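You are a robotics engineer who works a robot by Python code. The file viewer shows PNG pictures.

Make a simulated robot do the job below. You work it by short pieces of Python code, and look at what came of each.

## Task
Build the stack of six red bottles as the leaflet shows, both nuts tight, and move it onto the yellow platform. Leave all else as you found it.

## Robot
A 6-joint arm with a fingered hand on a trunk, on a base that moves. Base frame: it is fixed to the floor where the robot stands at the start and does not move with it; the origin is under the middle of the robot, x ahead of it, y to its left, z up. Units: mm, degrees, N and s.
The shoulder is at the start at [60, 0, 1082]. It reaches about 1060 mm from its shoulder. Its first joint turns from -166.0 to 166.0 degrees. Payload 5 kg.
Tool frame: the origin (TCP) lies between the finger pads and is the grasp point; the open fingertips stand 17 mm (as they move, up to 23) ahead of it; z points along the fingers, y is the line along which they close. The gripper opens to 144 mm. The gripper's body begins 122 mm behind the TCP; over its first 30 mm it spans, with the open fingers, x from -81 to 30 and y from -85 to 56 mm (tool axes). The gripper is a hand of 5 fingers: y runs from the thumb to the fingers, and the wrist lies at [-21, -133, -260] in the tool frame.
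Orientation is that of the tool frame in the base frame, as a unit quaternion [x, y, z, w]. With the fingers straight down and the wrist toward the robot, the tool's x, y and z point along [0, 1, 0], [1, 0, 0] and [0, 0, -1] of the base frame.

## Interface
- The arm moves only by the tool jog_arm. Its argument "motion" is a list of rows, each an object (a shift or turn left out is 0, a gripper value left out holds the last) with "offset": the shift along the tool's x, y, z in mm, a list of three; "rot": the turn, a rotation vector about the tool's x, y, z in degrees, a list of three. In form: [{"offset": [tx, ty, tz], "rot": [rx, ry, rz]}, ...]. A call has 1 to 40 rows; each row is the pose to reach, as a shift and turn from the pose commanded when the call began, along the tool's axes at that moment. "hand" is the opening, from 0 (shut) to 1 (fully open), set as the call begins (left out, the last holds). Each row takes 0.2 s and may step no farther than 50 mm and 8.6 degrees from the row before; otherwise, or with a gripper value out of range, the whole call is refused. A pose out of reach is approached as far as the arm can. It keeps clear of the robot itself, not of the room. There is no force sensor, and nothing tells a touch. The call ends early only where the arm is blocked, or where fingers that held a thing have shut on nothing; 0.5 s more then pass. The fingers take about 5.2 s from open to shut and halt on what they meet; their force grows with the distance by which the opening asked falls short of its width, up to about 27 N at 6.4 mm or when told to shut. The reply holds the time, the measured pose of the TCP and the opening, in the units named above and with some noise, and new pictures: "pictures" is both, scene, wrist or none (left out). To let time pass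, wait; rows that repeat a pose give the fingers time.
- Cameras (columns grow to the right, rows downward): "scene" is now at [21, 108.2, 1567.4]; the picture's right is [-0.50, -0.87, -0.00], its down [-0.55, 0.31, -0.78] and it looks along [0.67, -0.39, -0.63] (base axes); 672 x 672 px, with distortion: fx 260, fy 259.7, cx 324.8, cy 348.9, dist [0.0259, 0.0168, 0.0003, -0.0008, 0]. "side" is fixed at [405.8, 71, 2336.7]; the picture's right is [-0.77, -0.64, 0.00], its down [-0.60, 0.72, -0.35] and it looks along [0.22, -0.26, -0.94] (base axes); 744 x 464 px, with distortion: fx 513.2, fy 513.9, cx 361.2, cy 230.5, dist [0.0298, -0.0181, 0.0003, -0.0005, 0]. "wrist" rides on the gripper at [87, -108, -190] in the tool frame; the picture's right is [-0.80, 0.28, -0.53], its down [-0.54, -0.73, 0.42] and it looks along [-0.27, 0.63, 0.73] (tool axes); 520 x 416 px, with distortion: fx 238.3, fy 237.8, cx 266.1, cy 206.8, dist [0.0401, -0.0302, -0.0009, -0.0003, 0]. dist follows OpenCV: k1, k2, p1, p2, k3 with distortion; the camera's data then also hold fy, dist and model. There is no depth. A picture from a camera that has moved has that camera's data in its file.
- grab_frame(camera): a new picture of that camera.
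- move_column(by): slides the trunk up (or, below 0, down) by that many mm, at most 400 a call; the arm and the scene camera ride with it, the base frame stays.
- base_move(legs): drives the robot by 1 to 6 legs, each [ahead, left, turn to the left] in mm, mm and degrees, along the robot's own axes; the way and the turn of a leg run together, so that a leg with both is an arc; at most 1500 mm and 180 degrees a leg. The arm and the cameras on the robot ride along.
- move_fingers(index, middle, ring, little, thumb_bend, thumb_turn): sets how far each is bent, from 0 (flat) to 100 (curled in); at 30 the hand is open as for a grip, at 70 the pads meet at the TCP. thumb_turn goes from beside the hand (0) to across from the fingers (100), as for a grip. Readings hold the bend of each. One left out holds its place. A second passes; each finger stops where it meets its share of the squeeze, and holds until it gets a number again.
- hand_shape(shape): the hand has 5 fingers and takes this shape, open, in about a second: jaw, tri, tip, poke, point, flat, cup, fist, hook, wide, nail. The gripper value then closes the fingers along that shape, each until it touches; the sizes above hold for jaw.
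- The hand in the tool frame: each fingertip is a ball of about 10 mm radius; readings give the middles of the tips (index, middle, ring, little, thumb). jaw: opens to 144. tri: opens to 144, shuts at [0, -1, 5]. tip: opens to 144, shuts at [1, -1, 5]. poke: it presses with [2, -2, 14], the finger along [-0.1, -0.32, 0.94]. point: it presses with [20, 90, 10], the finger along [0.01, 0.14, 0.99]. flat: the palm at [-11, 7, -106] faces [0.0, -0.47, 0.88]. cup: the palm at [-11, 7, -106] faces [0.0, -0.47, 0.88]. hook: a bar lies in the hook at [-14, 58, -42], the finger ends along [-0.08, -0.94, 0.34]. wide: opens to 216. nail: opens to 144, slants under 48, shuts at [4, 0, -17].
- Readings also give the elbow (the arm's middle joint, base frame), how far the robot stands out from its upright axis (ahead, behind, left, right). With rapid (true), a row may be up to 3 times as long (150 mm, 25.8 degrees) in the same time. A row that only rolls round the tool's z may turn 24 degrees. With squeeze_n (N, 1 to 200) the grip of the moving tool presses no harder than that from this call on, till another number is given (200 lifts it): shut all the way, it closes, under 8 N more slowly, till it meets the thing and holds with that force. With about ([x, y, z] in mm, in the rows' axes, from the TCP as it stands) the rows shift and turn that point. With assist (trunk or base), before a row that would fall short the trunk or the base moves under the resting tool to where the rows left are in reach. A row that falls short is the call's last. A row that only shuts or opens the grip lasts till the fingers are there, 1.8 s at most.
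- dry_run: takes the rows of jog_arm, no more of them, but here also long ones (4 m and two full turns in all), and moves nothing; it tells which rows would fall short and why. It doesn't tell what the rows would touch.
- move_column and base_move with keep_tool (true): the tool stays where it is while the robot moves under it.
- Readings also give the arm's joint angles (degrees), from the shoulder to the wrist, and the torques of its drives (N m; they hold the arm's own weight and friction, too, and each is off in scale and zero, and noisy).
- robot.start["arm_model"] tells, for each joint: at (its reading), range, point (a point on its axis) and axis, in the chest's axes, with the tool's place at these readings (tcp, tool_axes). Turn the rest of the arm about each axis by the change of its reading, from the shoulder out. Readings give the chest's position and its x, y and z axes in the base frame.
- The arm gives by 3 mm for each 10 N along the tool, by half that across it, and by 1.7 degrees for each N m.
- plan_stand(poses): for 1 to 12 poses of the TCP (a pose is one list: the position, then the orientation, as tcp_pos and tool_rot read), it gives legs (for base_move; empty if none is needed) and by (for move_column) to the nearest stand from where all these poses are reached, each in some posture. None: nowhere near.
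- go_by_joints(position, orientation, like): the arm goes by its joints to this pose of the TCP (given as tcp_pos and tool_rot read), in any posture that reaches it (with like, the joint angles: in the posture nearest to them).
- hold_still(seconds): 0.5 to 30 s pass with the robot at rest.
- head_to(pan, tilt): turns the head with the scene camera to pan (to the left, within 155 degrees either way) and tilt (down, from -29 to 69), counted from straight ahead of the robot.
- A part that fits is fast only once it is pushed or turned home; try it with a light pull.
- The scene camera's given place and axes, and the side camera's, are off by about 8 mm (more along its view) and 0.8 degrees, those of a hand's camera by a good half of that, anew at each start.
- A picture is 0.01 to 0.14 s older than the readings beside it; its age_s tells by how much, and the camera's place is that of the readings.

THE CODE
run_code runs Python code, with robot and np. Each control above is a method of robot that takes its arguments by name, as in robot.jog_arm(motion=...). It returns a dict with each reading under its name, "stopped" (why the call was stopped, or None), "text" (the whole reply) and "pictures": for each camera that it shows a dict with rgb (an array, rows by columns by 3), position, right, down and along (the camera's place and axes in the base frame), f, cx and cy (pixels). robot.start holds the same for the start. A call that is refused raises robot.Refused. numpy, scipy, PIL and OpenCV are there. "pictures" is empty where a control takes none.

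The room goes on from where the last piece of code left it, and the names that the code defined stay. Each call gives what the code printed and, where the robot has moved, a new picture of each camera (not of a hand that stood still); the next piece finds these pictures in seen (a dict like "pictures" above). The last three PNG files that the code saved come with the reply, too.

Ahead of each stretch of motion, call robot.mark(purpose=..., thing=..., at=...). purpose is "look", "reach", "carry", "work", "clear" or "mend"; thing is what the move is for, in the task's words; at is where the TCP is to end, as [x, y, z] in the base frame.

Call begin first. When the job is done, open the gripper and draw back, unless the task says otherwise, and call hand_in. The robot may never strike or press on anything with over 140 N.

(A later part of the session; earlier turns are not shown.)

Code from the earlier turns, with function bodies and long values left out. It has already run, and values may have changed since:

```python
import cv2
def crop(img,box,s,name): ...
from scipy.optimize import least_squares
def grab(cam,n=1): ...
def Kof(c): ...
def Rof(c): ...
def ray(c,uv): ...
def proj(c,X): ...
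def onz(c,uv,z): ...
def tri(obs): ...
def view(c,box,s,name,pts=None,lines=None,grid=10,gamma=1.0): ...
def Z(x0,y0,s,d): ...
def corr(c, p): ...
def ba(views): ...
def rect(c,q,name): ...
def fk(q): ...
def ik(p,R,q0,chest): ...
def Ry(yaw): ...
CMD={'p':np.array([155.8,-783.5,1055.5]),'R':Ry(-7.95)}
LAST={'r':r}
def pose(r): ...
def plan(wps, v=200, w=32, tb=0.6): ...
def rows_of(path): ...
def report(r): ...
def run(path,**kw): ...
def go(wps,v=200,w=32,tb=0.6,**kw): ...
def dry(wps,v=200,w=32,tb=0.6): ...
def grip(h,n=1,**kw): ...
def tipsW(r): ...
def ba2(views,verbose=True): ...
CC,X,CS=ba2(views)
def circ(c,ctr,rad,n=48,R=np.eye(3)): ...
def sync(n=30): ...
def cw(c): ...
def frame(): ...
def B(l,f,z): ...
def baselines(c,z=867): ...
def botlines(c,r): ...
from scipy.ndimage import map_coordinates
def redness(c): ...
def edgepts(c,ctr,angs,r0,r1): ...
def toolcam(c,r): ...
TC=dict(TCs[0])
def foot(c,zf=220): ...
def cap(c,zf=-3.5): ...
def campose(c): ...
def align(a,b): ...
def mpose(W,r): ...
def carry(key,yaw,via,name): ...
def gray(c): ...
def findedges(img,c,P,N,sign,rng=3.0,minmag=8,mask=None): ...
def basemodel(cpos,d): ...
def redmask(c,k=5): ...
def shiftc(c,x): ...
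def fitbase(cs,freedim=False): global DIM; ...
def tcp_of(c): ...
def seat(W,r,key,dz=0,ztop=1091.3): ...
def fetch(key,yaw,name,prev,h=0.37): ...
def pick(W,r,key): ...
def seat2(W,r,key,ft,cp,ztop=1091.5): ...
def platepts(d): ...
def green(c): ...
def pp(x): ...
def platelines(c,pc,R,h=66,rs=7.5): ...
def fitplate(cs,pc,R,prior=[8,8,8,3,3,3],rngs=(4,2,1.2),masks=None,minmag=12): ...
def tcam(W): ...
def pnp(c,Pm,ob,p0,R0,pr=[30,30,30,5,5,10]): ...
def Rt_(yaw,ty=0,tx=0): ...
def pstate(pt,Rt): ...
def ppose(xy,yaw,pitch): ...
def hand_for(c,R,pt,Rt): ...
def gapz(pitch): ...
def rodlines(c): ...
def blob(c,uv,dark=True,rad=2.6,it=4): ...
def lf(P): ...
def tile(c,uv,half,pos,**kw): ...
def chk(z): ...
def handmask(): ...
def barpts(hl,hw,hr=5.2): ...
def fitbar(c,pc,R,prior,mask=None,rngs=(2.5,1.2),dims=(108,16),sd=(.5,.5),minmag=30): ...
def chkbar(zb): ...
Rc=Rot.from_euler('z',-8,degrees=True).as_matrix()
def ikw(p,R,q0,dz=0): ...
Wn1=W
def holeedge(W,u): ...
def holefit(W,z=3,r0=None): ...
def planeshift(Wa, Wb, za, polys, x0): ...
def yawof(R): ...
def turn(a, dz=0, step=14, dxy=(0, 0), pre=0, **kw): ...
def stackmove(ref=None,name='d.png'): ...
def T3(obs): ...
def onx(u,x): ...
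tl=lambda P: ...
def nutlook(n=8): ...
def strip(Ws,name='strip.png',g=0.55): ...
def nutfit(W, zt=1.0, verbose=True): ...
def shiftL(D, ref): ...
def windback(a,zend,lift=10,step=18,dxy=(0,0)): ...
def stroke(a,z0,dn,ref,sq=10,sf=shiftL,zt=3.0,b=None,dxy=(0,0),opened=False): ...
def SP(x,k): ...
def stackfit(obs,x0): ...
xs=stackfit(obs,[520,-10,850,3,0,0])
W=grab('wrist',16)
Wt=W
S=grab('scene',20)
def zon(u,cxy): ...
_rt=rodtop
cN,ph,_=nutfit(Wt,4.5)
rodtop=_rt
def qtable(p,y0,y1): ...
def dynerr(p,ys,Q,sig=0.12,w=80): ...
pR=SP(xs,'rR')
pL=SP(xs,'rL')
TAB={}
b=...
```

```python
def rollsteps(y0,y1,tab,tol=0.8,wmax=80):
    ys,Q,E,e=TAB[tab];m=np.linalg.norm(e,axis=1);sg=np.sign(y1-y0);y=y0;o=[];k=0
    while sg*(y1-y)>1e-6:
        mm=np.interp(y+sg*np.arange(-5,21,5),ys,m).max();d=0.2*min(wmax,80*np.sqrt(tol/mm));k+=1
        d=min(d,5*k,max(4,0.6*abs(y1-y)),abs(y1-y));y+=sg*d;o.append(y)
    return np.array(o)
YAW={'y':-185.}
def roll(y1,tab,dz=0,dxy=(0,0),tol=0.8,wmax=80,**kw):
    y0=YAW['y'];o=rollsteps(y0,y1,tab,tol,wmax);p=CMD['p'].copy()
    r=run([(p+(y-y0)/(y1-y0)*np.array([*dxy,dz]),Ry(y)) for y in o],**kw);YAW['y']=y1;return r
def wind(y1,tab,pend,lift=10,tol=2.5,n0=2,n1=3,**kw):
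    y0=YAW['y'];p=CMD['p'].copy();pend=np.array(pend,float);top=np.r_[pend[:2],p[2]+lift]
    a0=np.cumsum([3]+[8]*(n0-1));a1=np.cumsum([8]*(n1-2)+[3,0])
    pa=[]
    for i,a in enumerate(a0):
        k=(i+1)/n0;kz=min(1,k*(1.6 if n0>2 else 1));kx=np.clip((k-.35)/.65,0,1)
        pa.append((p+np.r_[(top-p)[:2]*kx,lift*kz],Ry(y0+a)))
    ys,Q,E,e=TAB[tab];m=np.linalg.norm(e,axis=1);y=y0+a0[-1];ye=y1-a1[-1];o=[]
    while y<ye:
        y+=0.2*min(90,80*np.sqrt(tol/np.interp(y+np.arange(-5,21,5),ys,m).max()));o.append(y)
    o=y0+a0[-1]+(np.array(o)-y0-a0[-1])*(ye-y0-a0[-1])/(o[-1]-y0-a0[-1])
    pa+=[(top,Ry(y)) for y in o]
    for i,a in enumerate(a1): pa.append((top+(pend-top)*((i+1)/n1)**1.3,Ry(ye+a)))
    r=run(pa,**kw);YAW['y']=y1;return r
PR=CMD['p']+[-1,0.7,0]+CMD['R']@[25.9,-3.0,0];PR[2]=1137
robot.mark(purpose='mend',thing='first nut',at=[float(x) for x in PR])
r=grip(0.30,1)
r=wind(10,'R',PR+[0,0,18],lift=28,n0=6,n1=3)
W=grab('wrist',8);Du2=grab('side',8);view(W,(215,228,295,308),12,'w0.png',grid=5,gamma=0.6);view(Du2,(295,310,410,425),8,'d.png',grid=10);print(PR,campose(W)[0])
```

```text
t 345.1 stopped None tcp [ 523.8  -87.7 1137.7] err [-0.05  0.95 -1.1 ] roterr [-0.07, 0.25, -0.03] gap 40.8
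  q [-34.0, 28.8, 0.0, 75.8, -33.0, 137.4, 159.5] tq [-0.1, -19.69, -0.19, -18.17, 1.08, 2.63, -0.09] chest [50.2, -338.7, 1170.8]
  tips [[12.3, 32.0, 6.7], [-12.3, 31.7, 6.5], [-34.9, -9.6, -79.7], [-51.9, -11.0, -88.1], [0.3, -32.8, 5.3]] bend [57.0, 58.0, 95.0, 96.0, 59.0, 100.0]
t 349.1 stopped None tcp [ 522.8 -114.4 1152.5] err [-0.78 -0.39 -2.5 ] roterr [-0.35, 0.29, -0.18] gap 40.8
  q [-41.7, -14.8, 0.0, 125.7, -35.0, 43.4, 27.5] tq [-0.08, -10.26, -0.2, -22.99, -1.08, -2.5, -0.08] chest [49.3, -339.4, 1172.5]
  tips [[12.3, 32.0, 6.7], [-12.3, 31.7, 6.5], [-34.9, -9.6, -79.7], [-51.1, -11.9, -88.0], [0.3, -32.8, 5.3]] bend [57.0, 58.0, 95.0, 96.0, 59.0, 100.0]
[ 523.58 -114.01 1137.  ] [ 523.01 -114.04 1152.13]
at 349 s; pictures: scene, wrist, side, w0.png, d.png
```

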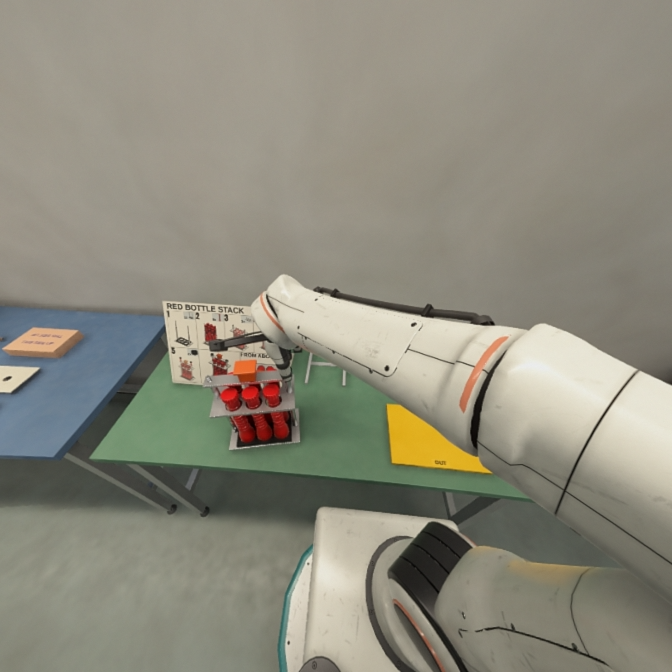

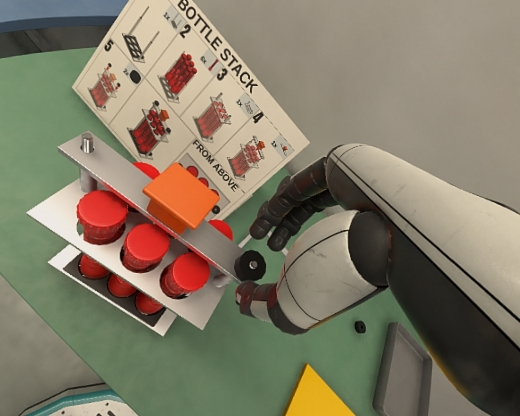

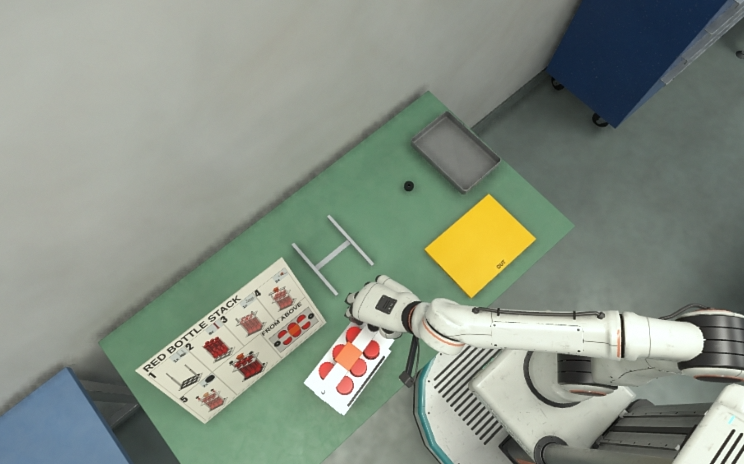

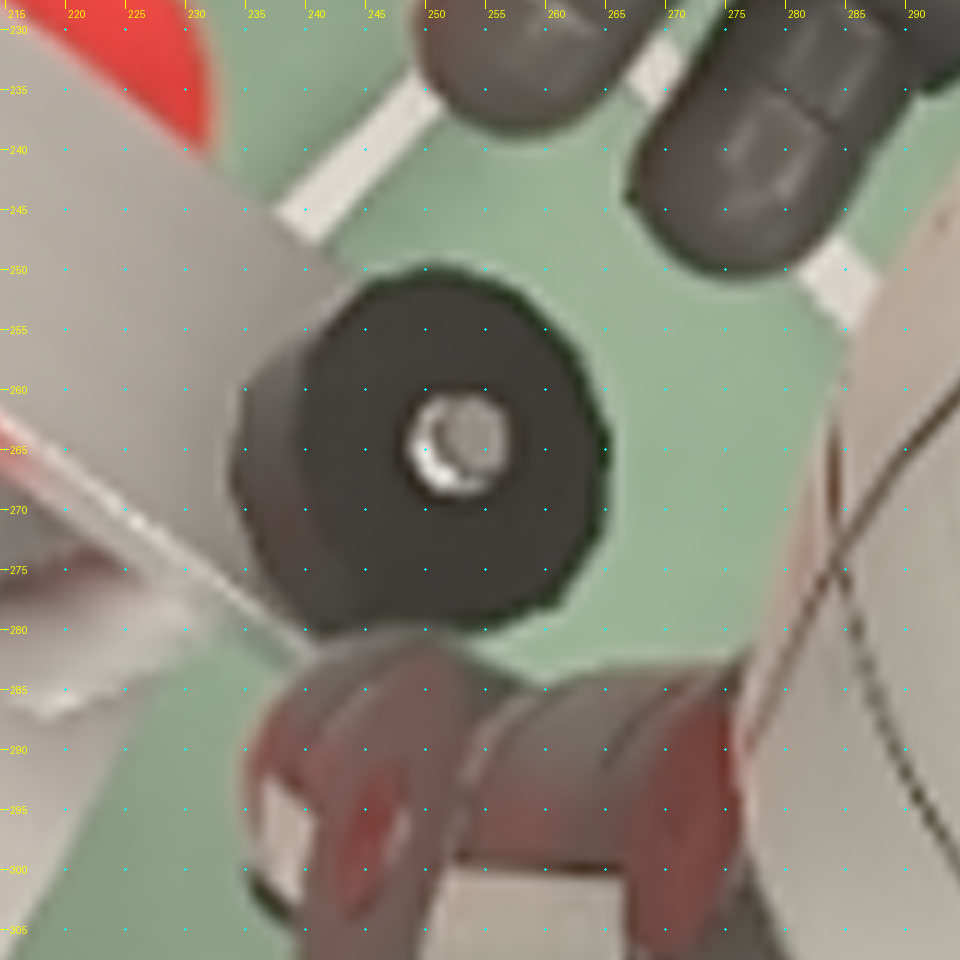

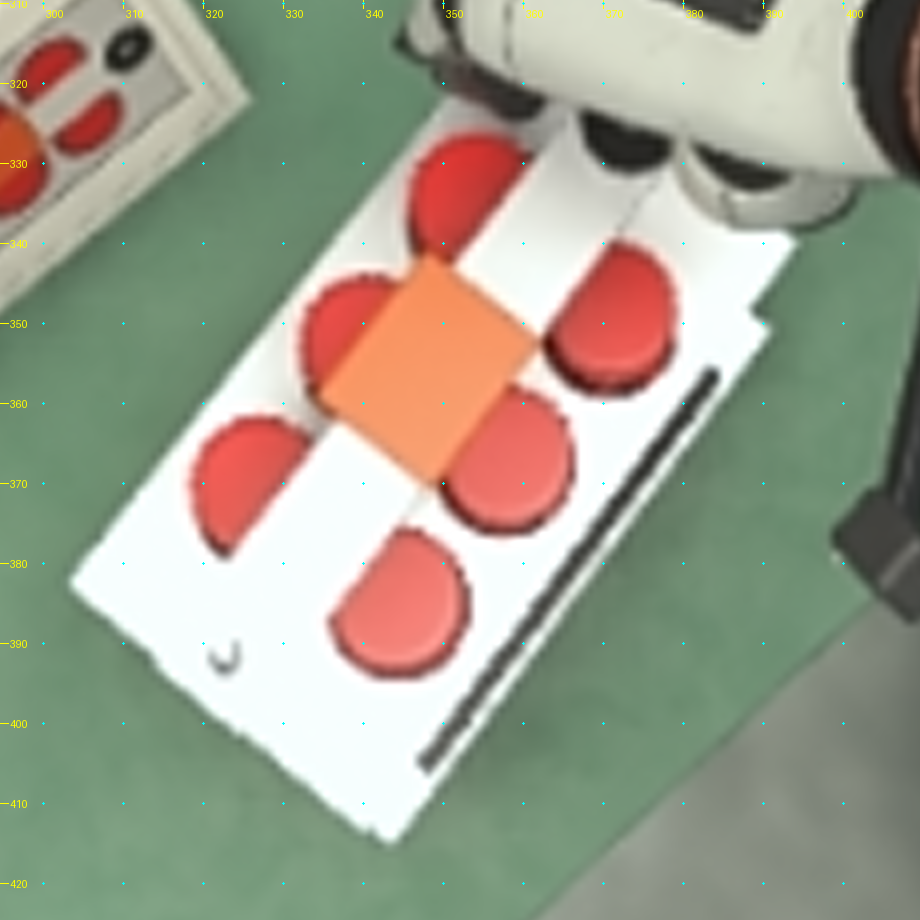

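```python
def nutfit(W,zt=3.0,c0=(-0.5,1.2),verbose=True):
    im=255*(np.clip(W['rgb'],1,255)/255)**.5
    an=np.radians(np.arange(0,360,2.5));rs=np.arange(11.5,19.5,.1);c=np.array([c0[0],c0[1],zt],float)
    for it in range(3):
        P=c+rs[None,:,None]*np.stack([np.cos(an),np.sin(an),0*an],1)[:,None,:];uv=proj(TC,P.reshape(-1,3))
        v=np.stack([map_coordinates(im[...,k],[uv[:,1],uv[:,0]],order=3) for k in range(3)],1).reshape(len(an),len(rs),3)
        g=np.linalg.norm(np.gradient(v,axis=1),axis=2);re=rs[g.argmax(1)];mag=g.max(1)*10
        ad=np.degrees(an);ok=(mag>15)&~((ad>262)&(ad<325))&(re>12.5)&(re<18.5)
        Q=c[:2]+re[:,None]*np.stack([np.cos(an),np.sin(an)],1)
        def f(x):
            d=Q[ok]-x[:2];a=(np.degrees(np.arctan2(d[:,1],d[:,0]))-x[3])%30-15
            return np.linalg.norm(d,axis=1)*np.cos(np.radians(a))-x[2]
        s=min([least_squares(f,[*c[:2],15.5,ph],loss='cauchy',f_scale=.15) for ph in (2,9,17,24)],key=lambda s:s.cost);c[:2]=s.x[:2]
    if verbose: print('nut ctr',np.round(c[:2],2),'apothem %.2f phase %.1f med %.2f n %d'%(s.x[2],s.x[3]%30,np.median(abs(s.fun)),ok.sum()))
    return c,s.x[3]%30,np.median(abs(s.fun))
cN,ph,_=nutfit(W,20.5);print('rod top',zon((253.8,263.9),cN))
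for z in (33,35,37):
    print(z,[round(np.cross((b_-a)/np.linalg.norm(b_-a),cN-a)[2],1) for a,b_ in ((onz(TC,(215,262.6),z),onz(TC,(235,277.7),z)),(onz(TC,(218,230.5),z),onz(TC,(243.5,250.5),z)))])
def shiftL(D,ref):
    a=gray(ref)[398:422,328:360].astype(np.float32);b=gray(D)[398:422,328:360].astype(np.float32);M=np.eye(2,3,dtype=np.float32)
    try: cc,M=cv2.findTransformECC(a,b,M,cv2.MOTION_TRANSLATION,(3,50,1e-5),None,3)
    except Exception: return np.array([9,9.]),0
    return M[:,2],cc
def check(zt=3.0,n=5,name='w0.png'):
    W=grab('wrist',n);c,ph,m=nutfit(W,zt);sh,cc=shiftL(grab('side',2),Du2);print('   yaw',YAW['y'],'stack shift',sh,round(cc,3),'campose',campose(W)[0])
    view(W,(225,228,295,298),12,name,grid=5,gamma=0.6);return dict(W=W,c=c,ph=ph,m=m,sh=np.linalg.norm(sh))
d=CMD['R']@[cN[0]+0.6,cN[1]-1.3,0];print(d);assert np.linalg.norm(d)<3
PR=PR+0.7*d
r=go([(PR,None)],v=40,tb=0.3)
k0=check(2.5,name='w1.png')
assert np.linalg.norm(k0['c'][:2]-[-.6,1.3])<2
r=grip(0.0,1,squeeze_n=12)
k1=check(2.5)
```

```text
nut ctr [-1.56  1.89] apothem 15.62 phase 0.7 med 0.10 n 117
rod top (np.float64(18.0), np.float64(0.1))
33 [np.float64(-17.4), np.float64(13.6)]
35 [np.float64(-16.5), np.float64(14.8)]
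37 [np.float64(-15.6), np.float64(16.0)]
[ 0.75 -0.85  0.  ]
t 350.2 stopped None tcp [ 522.7 -115.6 1135.3] err [-1.41 -0.99 -1.7 ] roterr [-0.19, 0.31, -0.34] gap 40.8
  q [-41.6, -14.0, 0.0, 127.5, -35.8, 40.4, 30.2] tq [-0.45, -10.25, -0.31, -22.74, -1.04, -2.45, -0.05] chest [49.4, -339.5, 1172.5]
  tips [[12.3, 32.0, 6.7], [-12.3, 31.7, 6.5], [-34.9, -9.6, -79.7], [-51.1, -11.9, -88.0], [0.3, -32.8, 5.3]] bend [57.0, 58.0, 95.0, 96.0, 59.0, 100.0]
nut ctr [-1.05  2.04] apothem 15.65 phase 29.2 med 0.10 n 114
   yaw 10 stack shift [-0.    0.01] 1.0 campose [ 521.93 -114.59 1134.  ]
t 351.9 stopped None tcp [ 522.8 -115.5 1135.8] err [-1.31 -0.89 -1.2 ] roterr [-0.18, 0.15, -0.34] gap 19.6
  q [-41.6, -14.1, 0.0, 127.6, -35.9, 40.3, 30.5] tq [-0.57, -9.6, -0.11, -22.76, -0.94, -1.96, -0.07] chest [49.3, -339.5, 1172.5]
  tips [[12.6, 19.3, 5.9], [-12.2, 19.5, 5.8], [-35.7, -10.0, -84.8], [-50.5, -10.1, -94.0], [0.1, -25.1, 4.7]] bend [64.0, 65.0, 98.0, 99.0, 64.0, 100.0]
nut ctr [-0.81  1.76] apothem 15.55 phase 0.7 med 0.14 n 113
   yaw 10 stack shift [0.01 0.02] 1.0 campose [ 522.11 -114.64 1134.39]
at 352 s; pictures: scene, wrist, side, w1.png, w0.png
```

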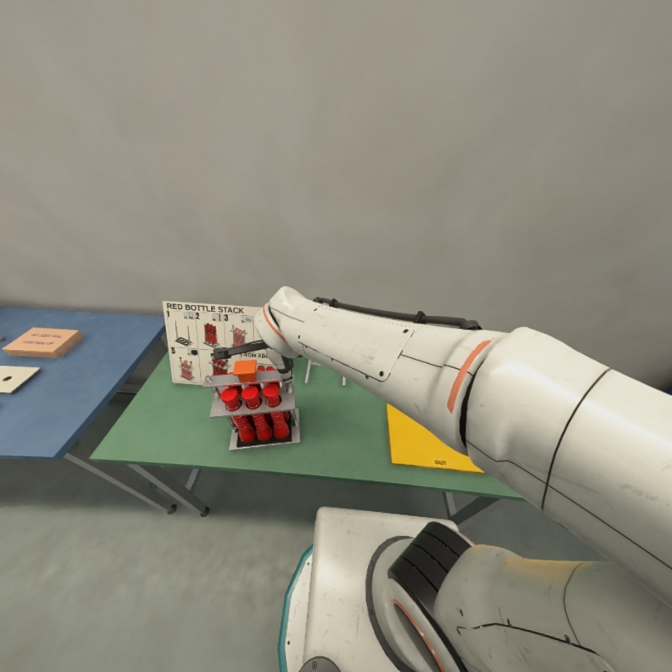

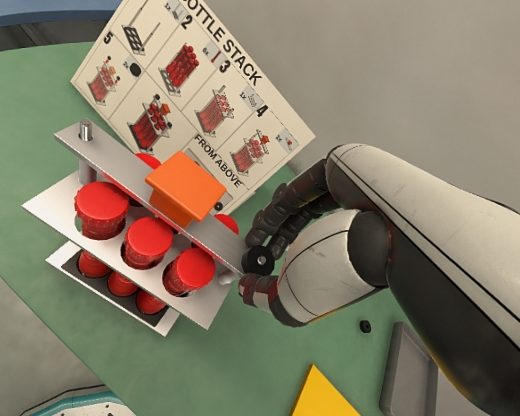

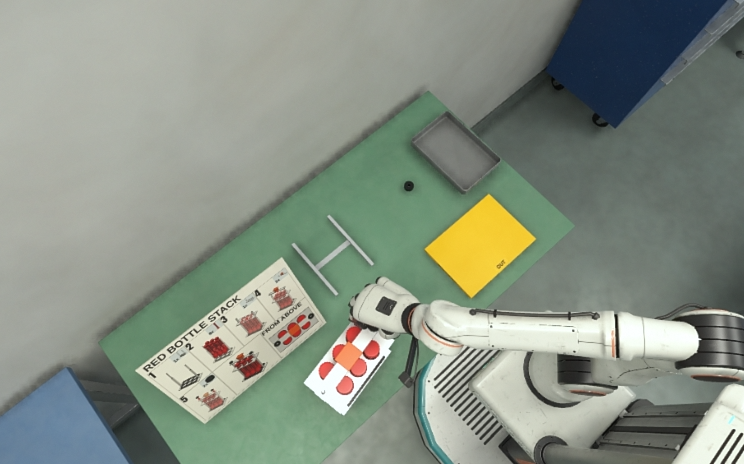

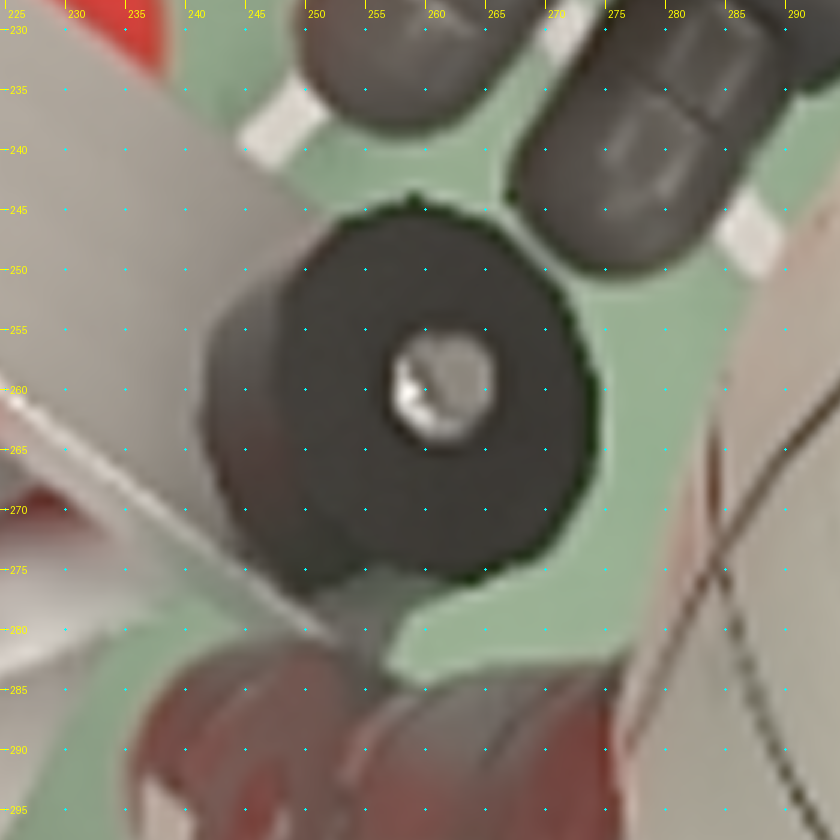

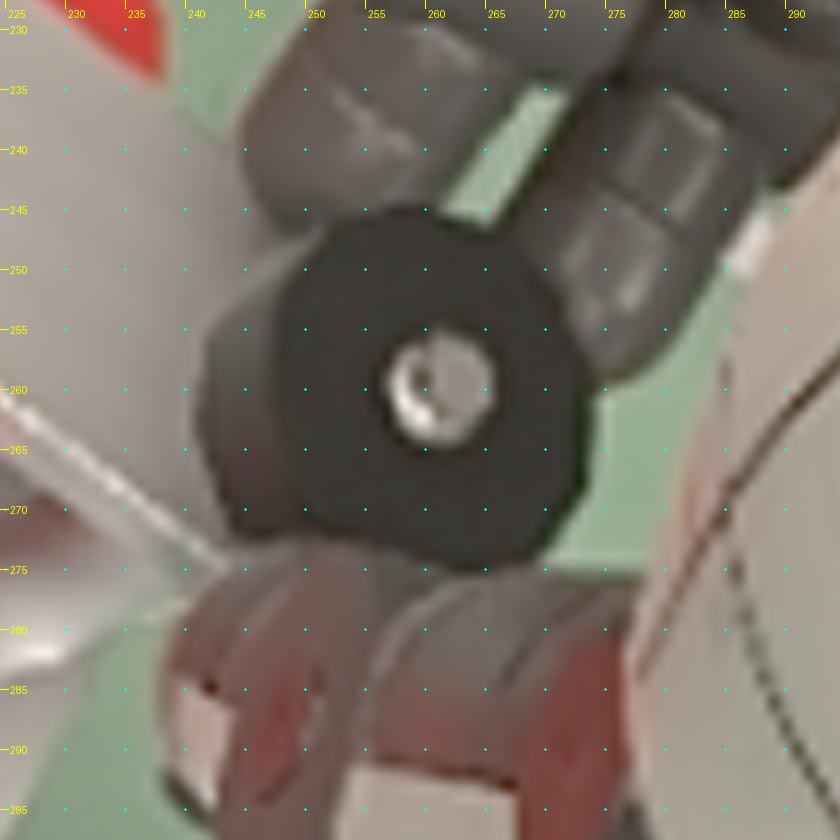

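```python
robot.mark(purpose='work',thing='first nut',at=[float(x) for x in PR])
def follows(k,k1): return abs((k['ph']-k1['ph']+15)%30-15)<5 and np.linalg.norm((k['c']-k1['c'])[:2])<2 and k['sh']<0.5 and LAST['r']['joint torques'][6]<0.05
ks=[k1]
for y,dz in ((-3,0),(-48,-0.1),(-123,-0.1),(-190,-0.3)):
    r=roll(y,'R',dz=dz);k=check(2.5);ks.append(k)
    if not follows(k,k1): print('STOP');break
strip([k['W'] for k in ks])
```

```text
t 353.0 stopped None tcp [ 523.  -112.4 1135.7] err [-1.11  2.21 -1.3 ] roterr [-0.17, -0.48, 0.08] gap 19.3
  q [-46.2, -12.2, 0.0, 126.2, -49.3, 49.2, 50.5] tq [1.92, -10.66, -0.2, -22.97, -2.19, -1.22, -0.09] chest [49.3, -338.9, 1172.5]
  tips [[12.8, 17.0, 6.1], [-11.7, 20.9, 5.8], [-34.8, -7.0, -93.6], [-53.1, -6.8, -100.5], [-3.9, -25.2, 3.3]] bend [66.0, 64.0, 100.0, 100.0, 63.0, 100.0]
nut ctr [-2.27  1.5 ] apothem 15.63 phase 16.7 med 0.15 n 112
   yaw -3 stack shift [-0.03  0.01] 1.0 campose [ 522.15 -113.09 1135.19]
STOP
at 353 s; pictures: scene, wrist, side, w0.png, strip.png
```

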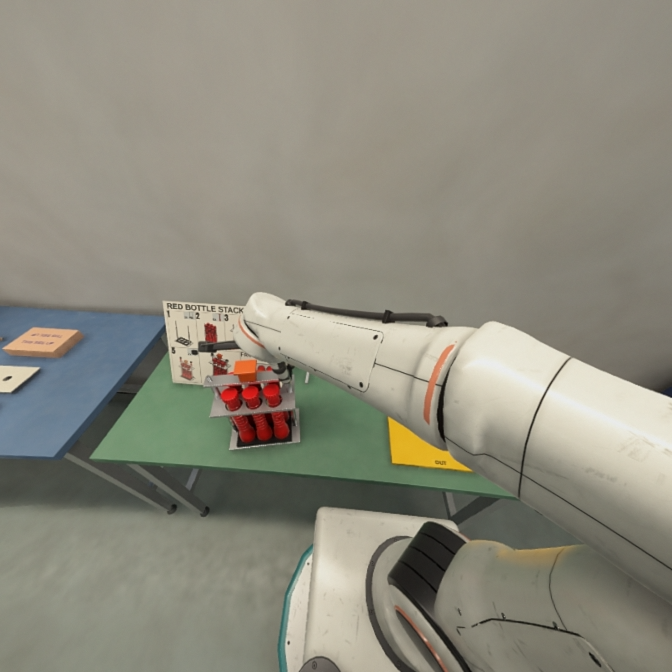

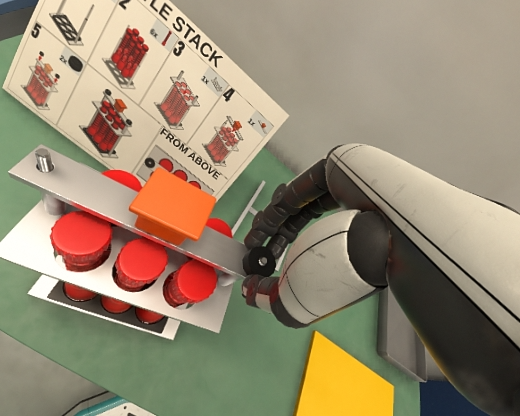

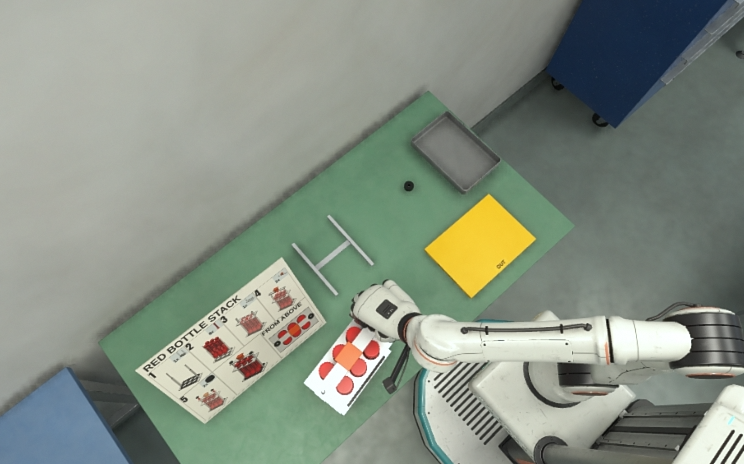

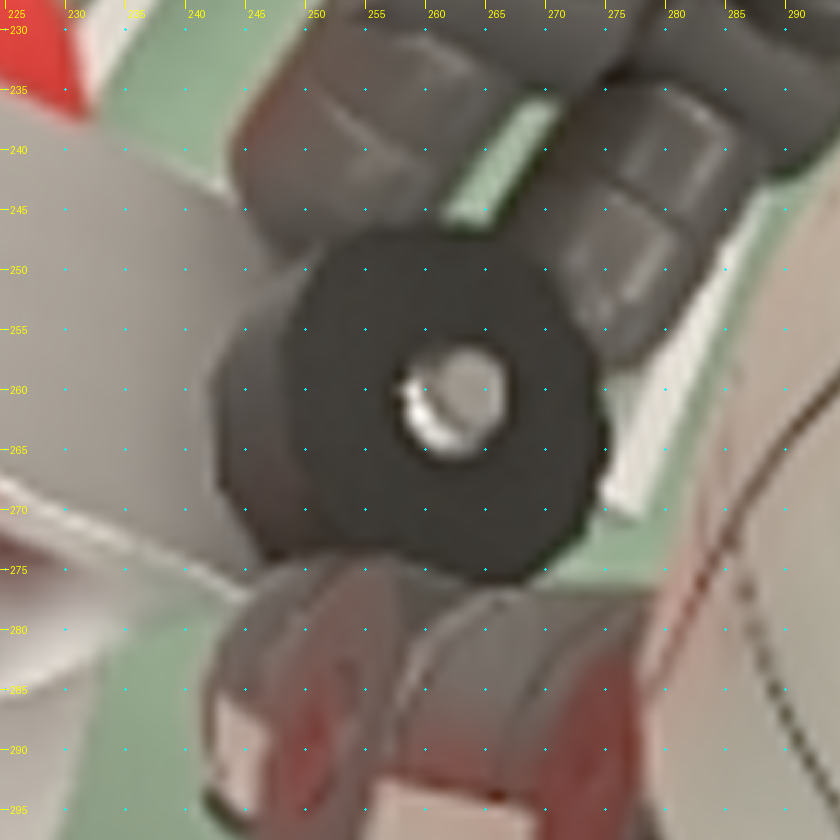

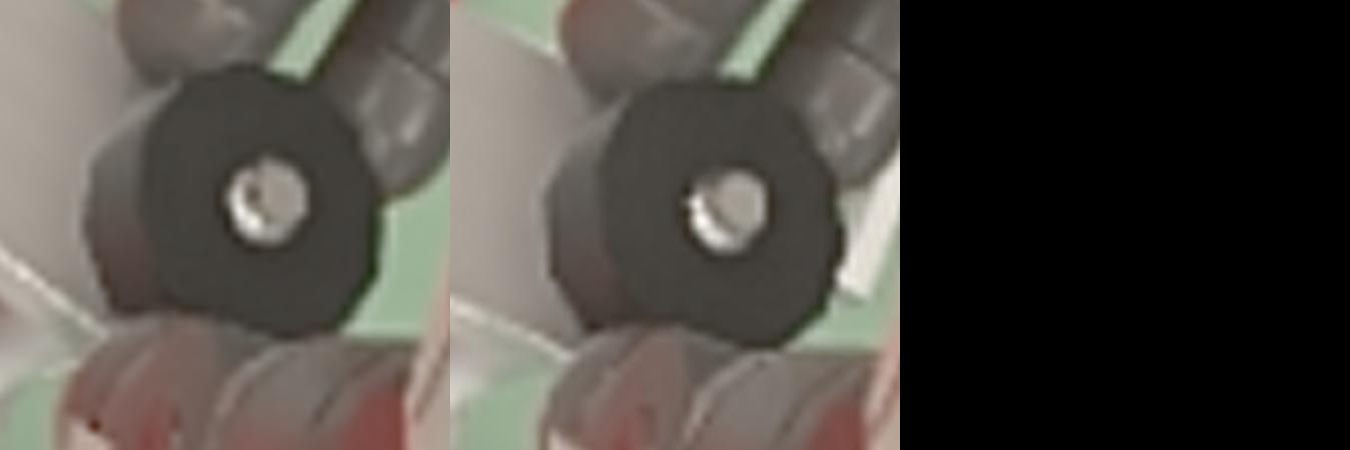

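```python
r=grip(0.0,2,squeeze_n=200)
k2=check(2.5,name='w1.png')
d=CMD['R']@[1.5,0,0]
r=roll(-11,'R',dxy=d[:2],dz=-0.5,wmax=15);k3=check(2.5)
print('nut angle on stack',[round((k['ph']-y+3.25)%30,1) for k,y in ((k1,10),(ks[-1],-3),(k2,-3),(k3,-11))])
```

```text
t 353.9 stopped None tcp [ 523.2 -112.2 1135.7] err [-0.91  2.41 -1.3 ] roterr [-0.17, -0.48, 0.25] gap 18.0
  q [-46.3, -12.3, 0.0, 126.2, -49.5, 49.0, 50.7] tq [1.76, -10.48, -0.23, -22.67, -2.22, -1.04, -0.08] chest [49.3, -339.0, 1172.4]
  tips [[12.1, 16.0, 6.3], [-12.9, 20.1, 6.3], [-35.8, -5.9, -93.8], [-51.9, -8.1, -100.0], [-3.1, -23.4, 4.0]] bend [66.0, 64.0, 100.0, 100.0, 63.0, 100.0]
nut ctr [-2.24  1.24] apothem 15.66 phase 16.0 med 0.25 n 113
   yaw -3 stack shift [-0.03  0.01] 1.0 campose [ 522.76 -112.8  1135.53]
t 355.0 stopped None tcp [ 523.3 -111.6 1134.8] err [-0.88  1.51 -1.7 ] roterr [0.08, -0.82, 0.86] gap 18.4
  q [-48.7, -10.6, 0.0, 124.8, -54.8, 55.1, 59.5] tq [1.89, -10.02, -0.2, -21.68, -2.06, -0.08, 0.02] chest [49.2, -339.0, 1172.5]
  tips [[11.6, 14.8, 4.6], [-12.7, 22.1, 6.3], [-35.8, -5.9, -93.8], [-53.2, -6.6, -100.5], [-3.8, -23.5, 3.2]] bend [67.0, 63.0, 100.0, 100.0, 63.0, 100.0]
nut ctr [-3.86  1.71] apothem 15.62 phase 10.6 med 0.17 n 107
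   yaw -11 stack shift [-0.02 -0.02] 1.0 campose [ 524.2  -111.61 1134.26]
nut angle on stack [np.float64(23.9), np.float64(23.0), np.float64(22.3), np.float64(24.9)]
at 355 s; pictures: scene, wrist, side, w1.png, w0.png
```

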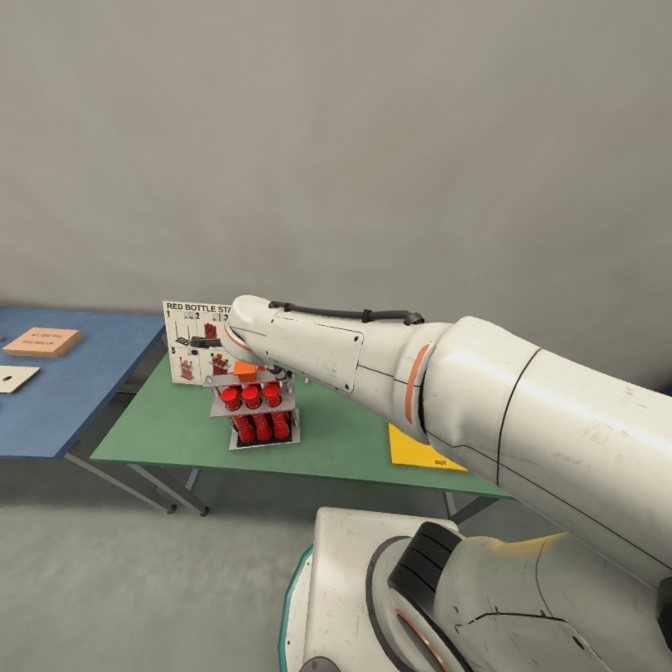

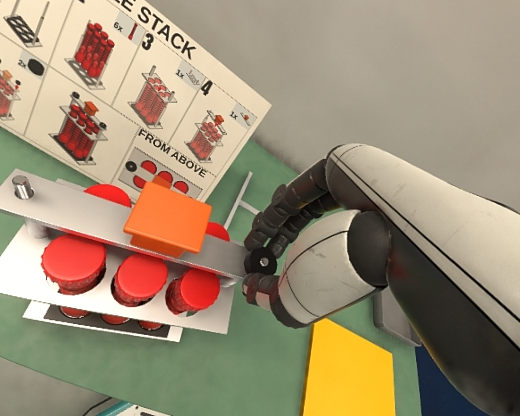

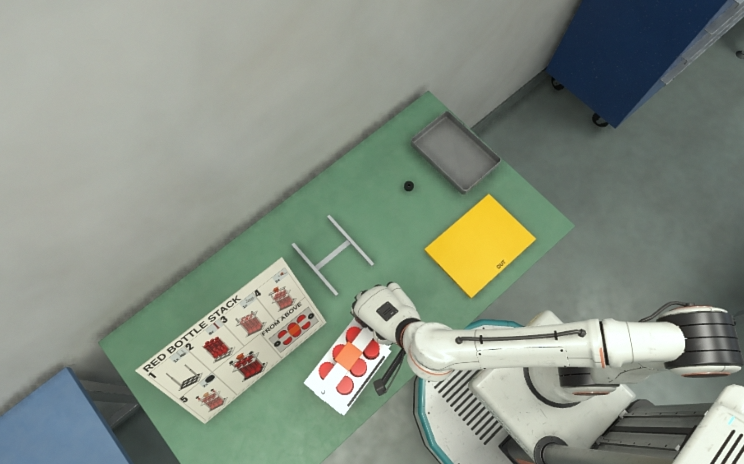

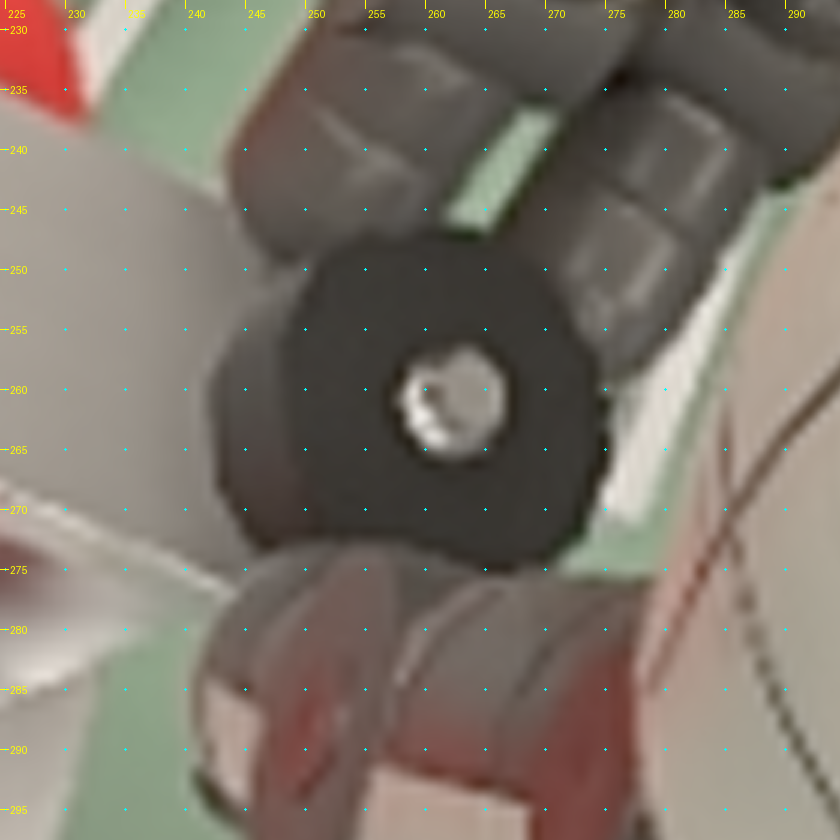

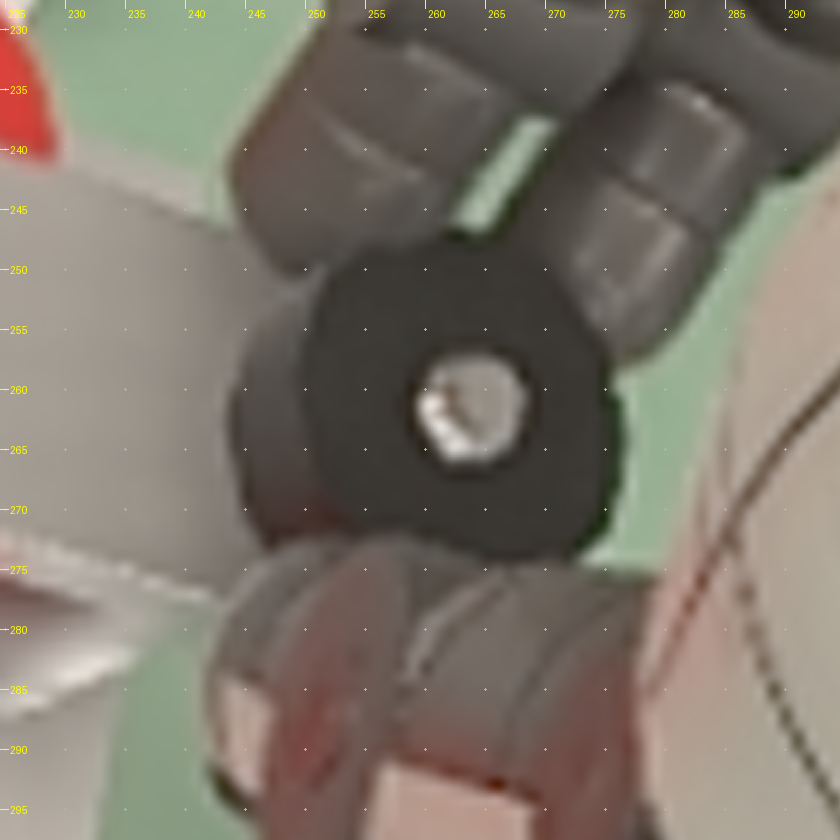

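```python
robot.mark(purpose='clear',thing='first nut',at=[526,-116,1172])
r=grip(0.33,1)
k4=check(2.0,name='w1.png');print('nut angle',(k4['ph']+11+3.25)%30)
n2=X['n2'].copy();R=Ry(55)
tgt=np.array([n2[0]-0.3,n2[1]-1.5,867.5])-R@[-0.5,1.4,0]
robot.mark(purpose='reach',thing='second nut',at=[float(x) for x in tgt])
p=CMD['p']
wps=[(p+[0,0,45],None,90),([660,-380,1130],Ry(28)),(tgt+[0,0,110],R),(tgt+[0,0,40],R,150)]
pa=dry(wps,v=230,w=38)
r=run(pa)
W=grab('wrist',8);Wp0=W;view(W,(205,235,275,305),12,'w.png',grid=5,gamma=0.6);cN,_,_=nutfit(W,43.3,(0,0));print(campose(W)[0])
Dfree2=grab('side',8);Sfree2=grab('scene',10);view(Dfree2,(295,305,410,425),8,'d.png',grid=10)
```

```text
t 356.7 stopped None tcp [ 523.9 -113.4 1134.9] err [-0.28 -0.29 -1.6 ] roterr [0.13, -0.34, 0.13] gap 48.9
  q [-48.6, -10.2, 0.0, 124.4, -54.5, 55.9, 59.4] tq [-0.09, -10.33, -0.26, -22.33, -1.82, -1.42, -0.11] chest [49.4, -339.4, 1172.5]
  tips [[12.0, 33.8, 4.4], [-12.7, 34.2, 5.0], [-35.7, -8.8, -79.7], [-52.5, -9.5, -90.2], [0.0, -34.7, 4.2]] bend [57.0, 57.0, 96.0, 97.0, 57.0, 100.0]
nut ctr [-2.8   1.42] apothem 15.65 phase 9.2 med 0.08 n 118
   yaw -11 stack shift [-0.01 -0.03] 1.0 campose [ 524.04 -112.41 1133.65]
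nut angle 23.493724542947447
20 every row is in reach
fingertips at the last pose, as now bent (base frame): [[756.0, -527.0, 902.0], [777.0, -542.0, 902.0], [771.0, -590.0, 987.0], [784.0, -601.0, 997.0], [727.0, -591.0, 903.0]]
t 361.9 stopped None tcp [ 746.3 -561.9  908.3] err [-1.29  0.48  0.8 ] roterr [-0.07, 0.14, -0.17] gap 48.9
  q [22.1, 51.8, 0.0, 71.3, 23.1, 72.1, -127.8] tq [-0.1, -25.13, -0.05, -18.86, 1.91, 1.67, -0.06] chest [51.6, -340.5, 1171.9]
  tips [[12.0, 33.8, 4.4], [-12.7, 34.2, 5.0], [-35.9, -9.9, -77.1], [-52.4, -10.6, -87.8], [0.0, -34.7, 4.2]] bend [57.0, 57.0, 95.0, 96.0, 57.0, 100.0]
nut ctr [-1.    3.08] apothem 15.46 phase 9.4 med 0.11 n 107
[ 747.24 -563.43  906.96]
at 362 s; pictures: scene, wrist, side, w1.png, w.png, d.png
```

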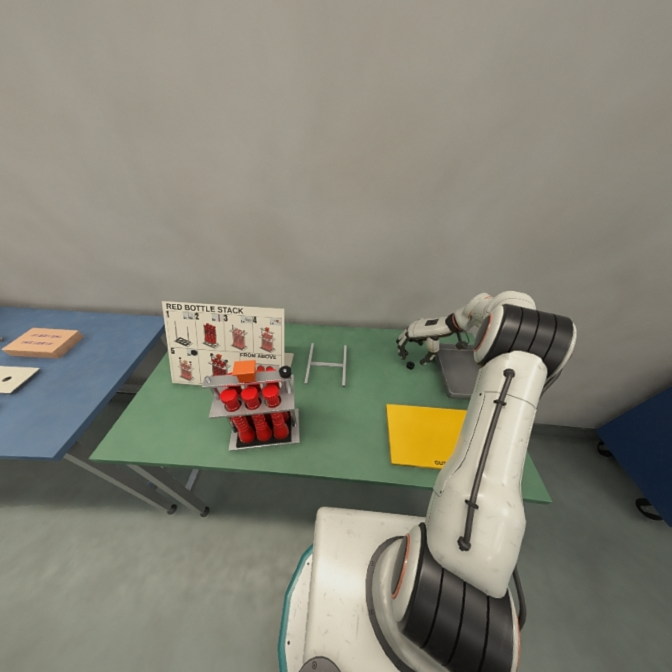

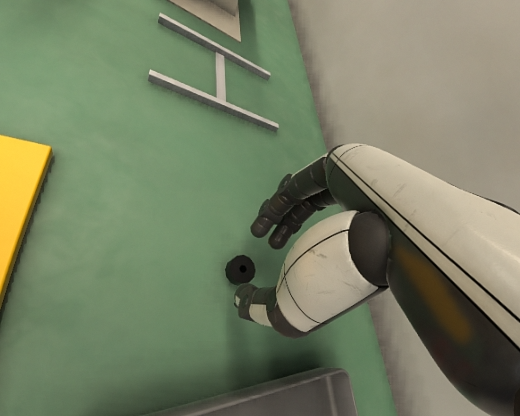

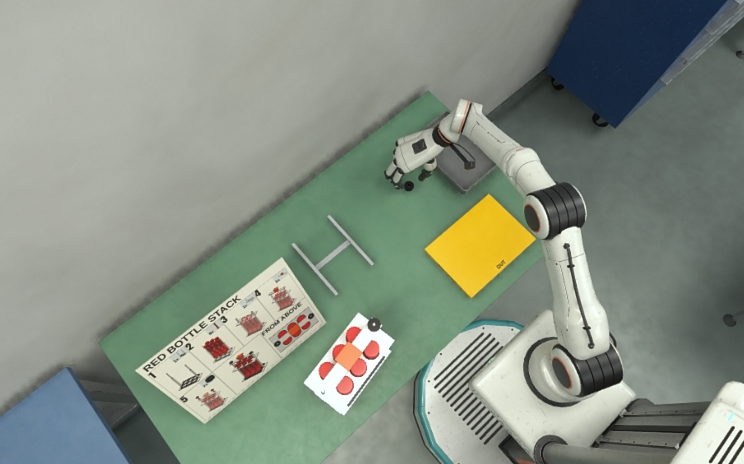

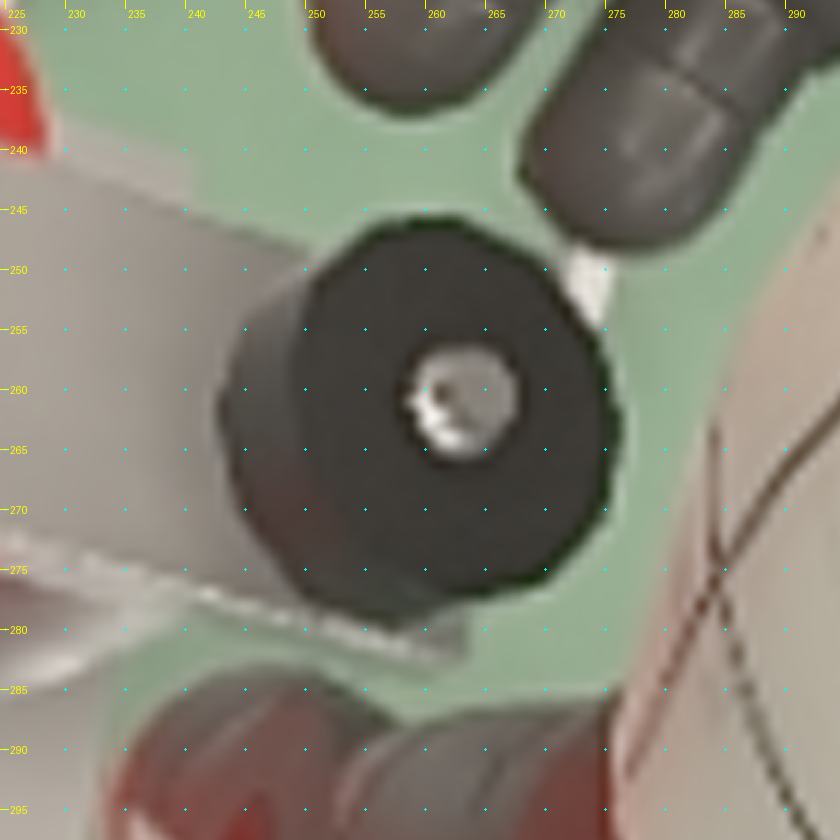

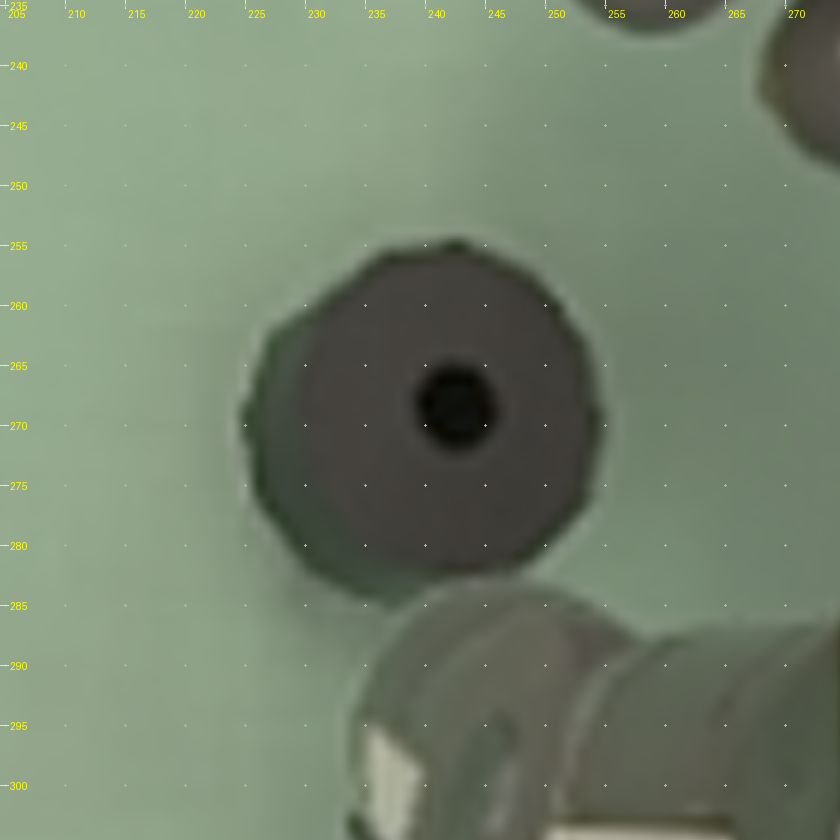

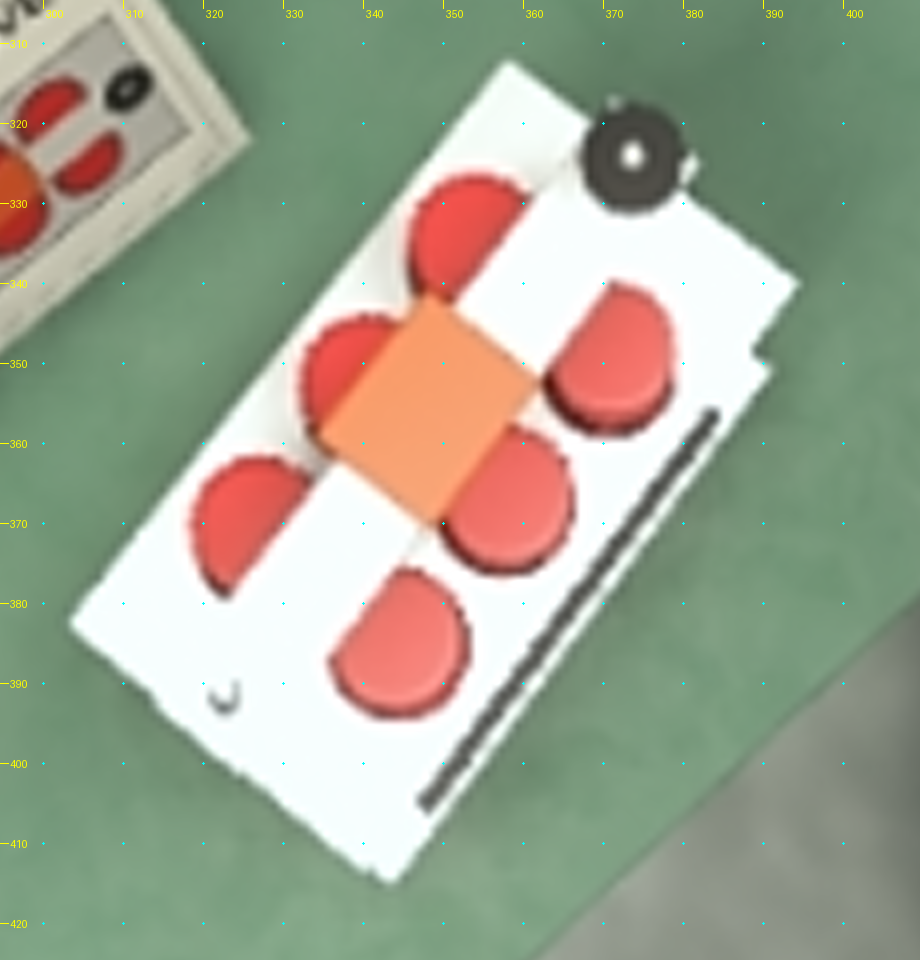

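```python
d=CMD['R']@np.array([cN[0]+0.4,cN[1]-1.3,0])
p=CMD['p']+d;p[2]=866.6
r=go([(p+[0,0,22],None),(p,None)],v=50,tb=0.4)
W=grab('wrist',5);Wp1=W;c1,_,_=nutfit(W,3.0);print(campose(W)[0])
assert np.linalg.norm(c1[:2]-[-.5,1.3])<2.5
r=grip(0.0,1,squeeze_n=14)
W=grab('wrist',6);Wp2=W;nutfit(W,3.0);strip([Wp1,Wp2,Wn1]);print(campose(W)[0])
for u in ((300,0),(380,0),(450,0),(515,5),(515,80),(515,150),(400,100)):
    d=ray(TC,u);print(u,'heading rel',round(np.degrees(np.arctan2(d[0],d[1]))),'down',round(np.degrees(np.arcsin(d[2]))))
```

```text
t 363.5 stopped None tcp [ 747.5 -561.1  868. ] err [-1.6   0.16  1.4 ] roterr [0.07, 0.22, -0.17] gap 49.1
  q [22.0, 55.6, 0.0, 70.5, 25.2, 69.3, -129.1] tq [-0.77, -23.69, -0.24, -17.31, 1.84, 1.5, -0.11] chest [51.5, -340.5, 1171.9]
  tips [[12.0, 33.8, 4.4], [-12.7, 34.2, 5.0], [-35.9, -9.9, -77.1], [-52.4, -10.6, -87.8], [0.0, -34.7, 4.2]] bend [57.0, 57.0, 95.0, 96.0, 57.0, 100.0]
nut ctr [-0.59  1.48] apothem 15.59 phase 8.8 med 0.13 n 99
[ 747.25 -561.87  867.63]
t 365.6 stopped None tcp [ 747.8 -561.5  868.1] err [-1.3  -0.24  1.5 ] roterr [-0.07, 0.14, -0.28] gap 20.4
  q [22.0, 55.7, 0.0, 70.4, 25.1, 69.3, -129.1] tq [-0.36, -23.78, -0.51, -16.3, 1.71, 1.41, -0.18] chest [51.4, -340.5, 1171.9]
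  tips [[12.5, 20.8, 6.3], [-12.0, 19.5, 6.8], [-34.7, -9.9, -86.4], [-50.8, -9.3, -95.0], [0.9, -22.8, 4.3]] bend [64.0, 65.0, 99.0, 100.0, 64.0, 100.0]
nut ctr [0.37 2.02] apothem 15.50 phase 11.2 med 0.20 n 99
[ 747.5  -562.32  867.81]
(300, 0) heading rel 4 down 13
(380, 0) heading rel -7 down 5
(450, 0) heading rel -15 down -2
(515, 5) heading rel -22 down -7
(515, 80) heading rel -31 down -2
(515, 150) heading rel -41 down 3
(400, 100) heading rel -22 down 12
at 366 s; pictures: scene, wrist, side, strip.png
```

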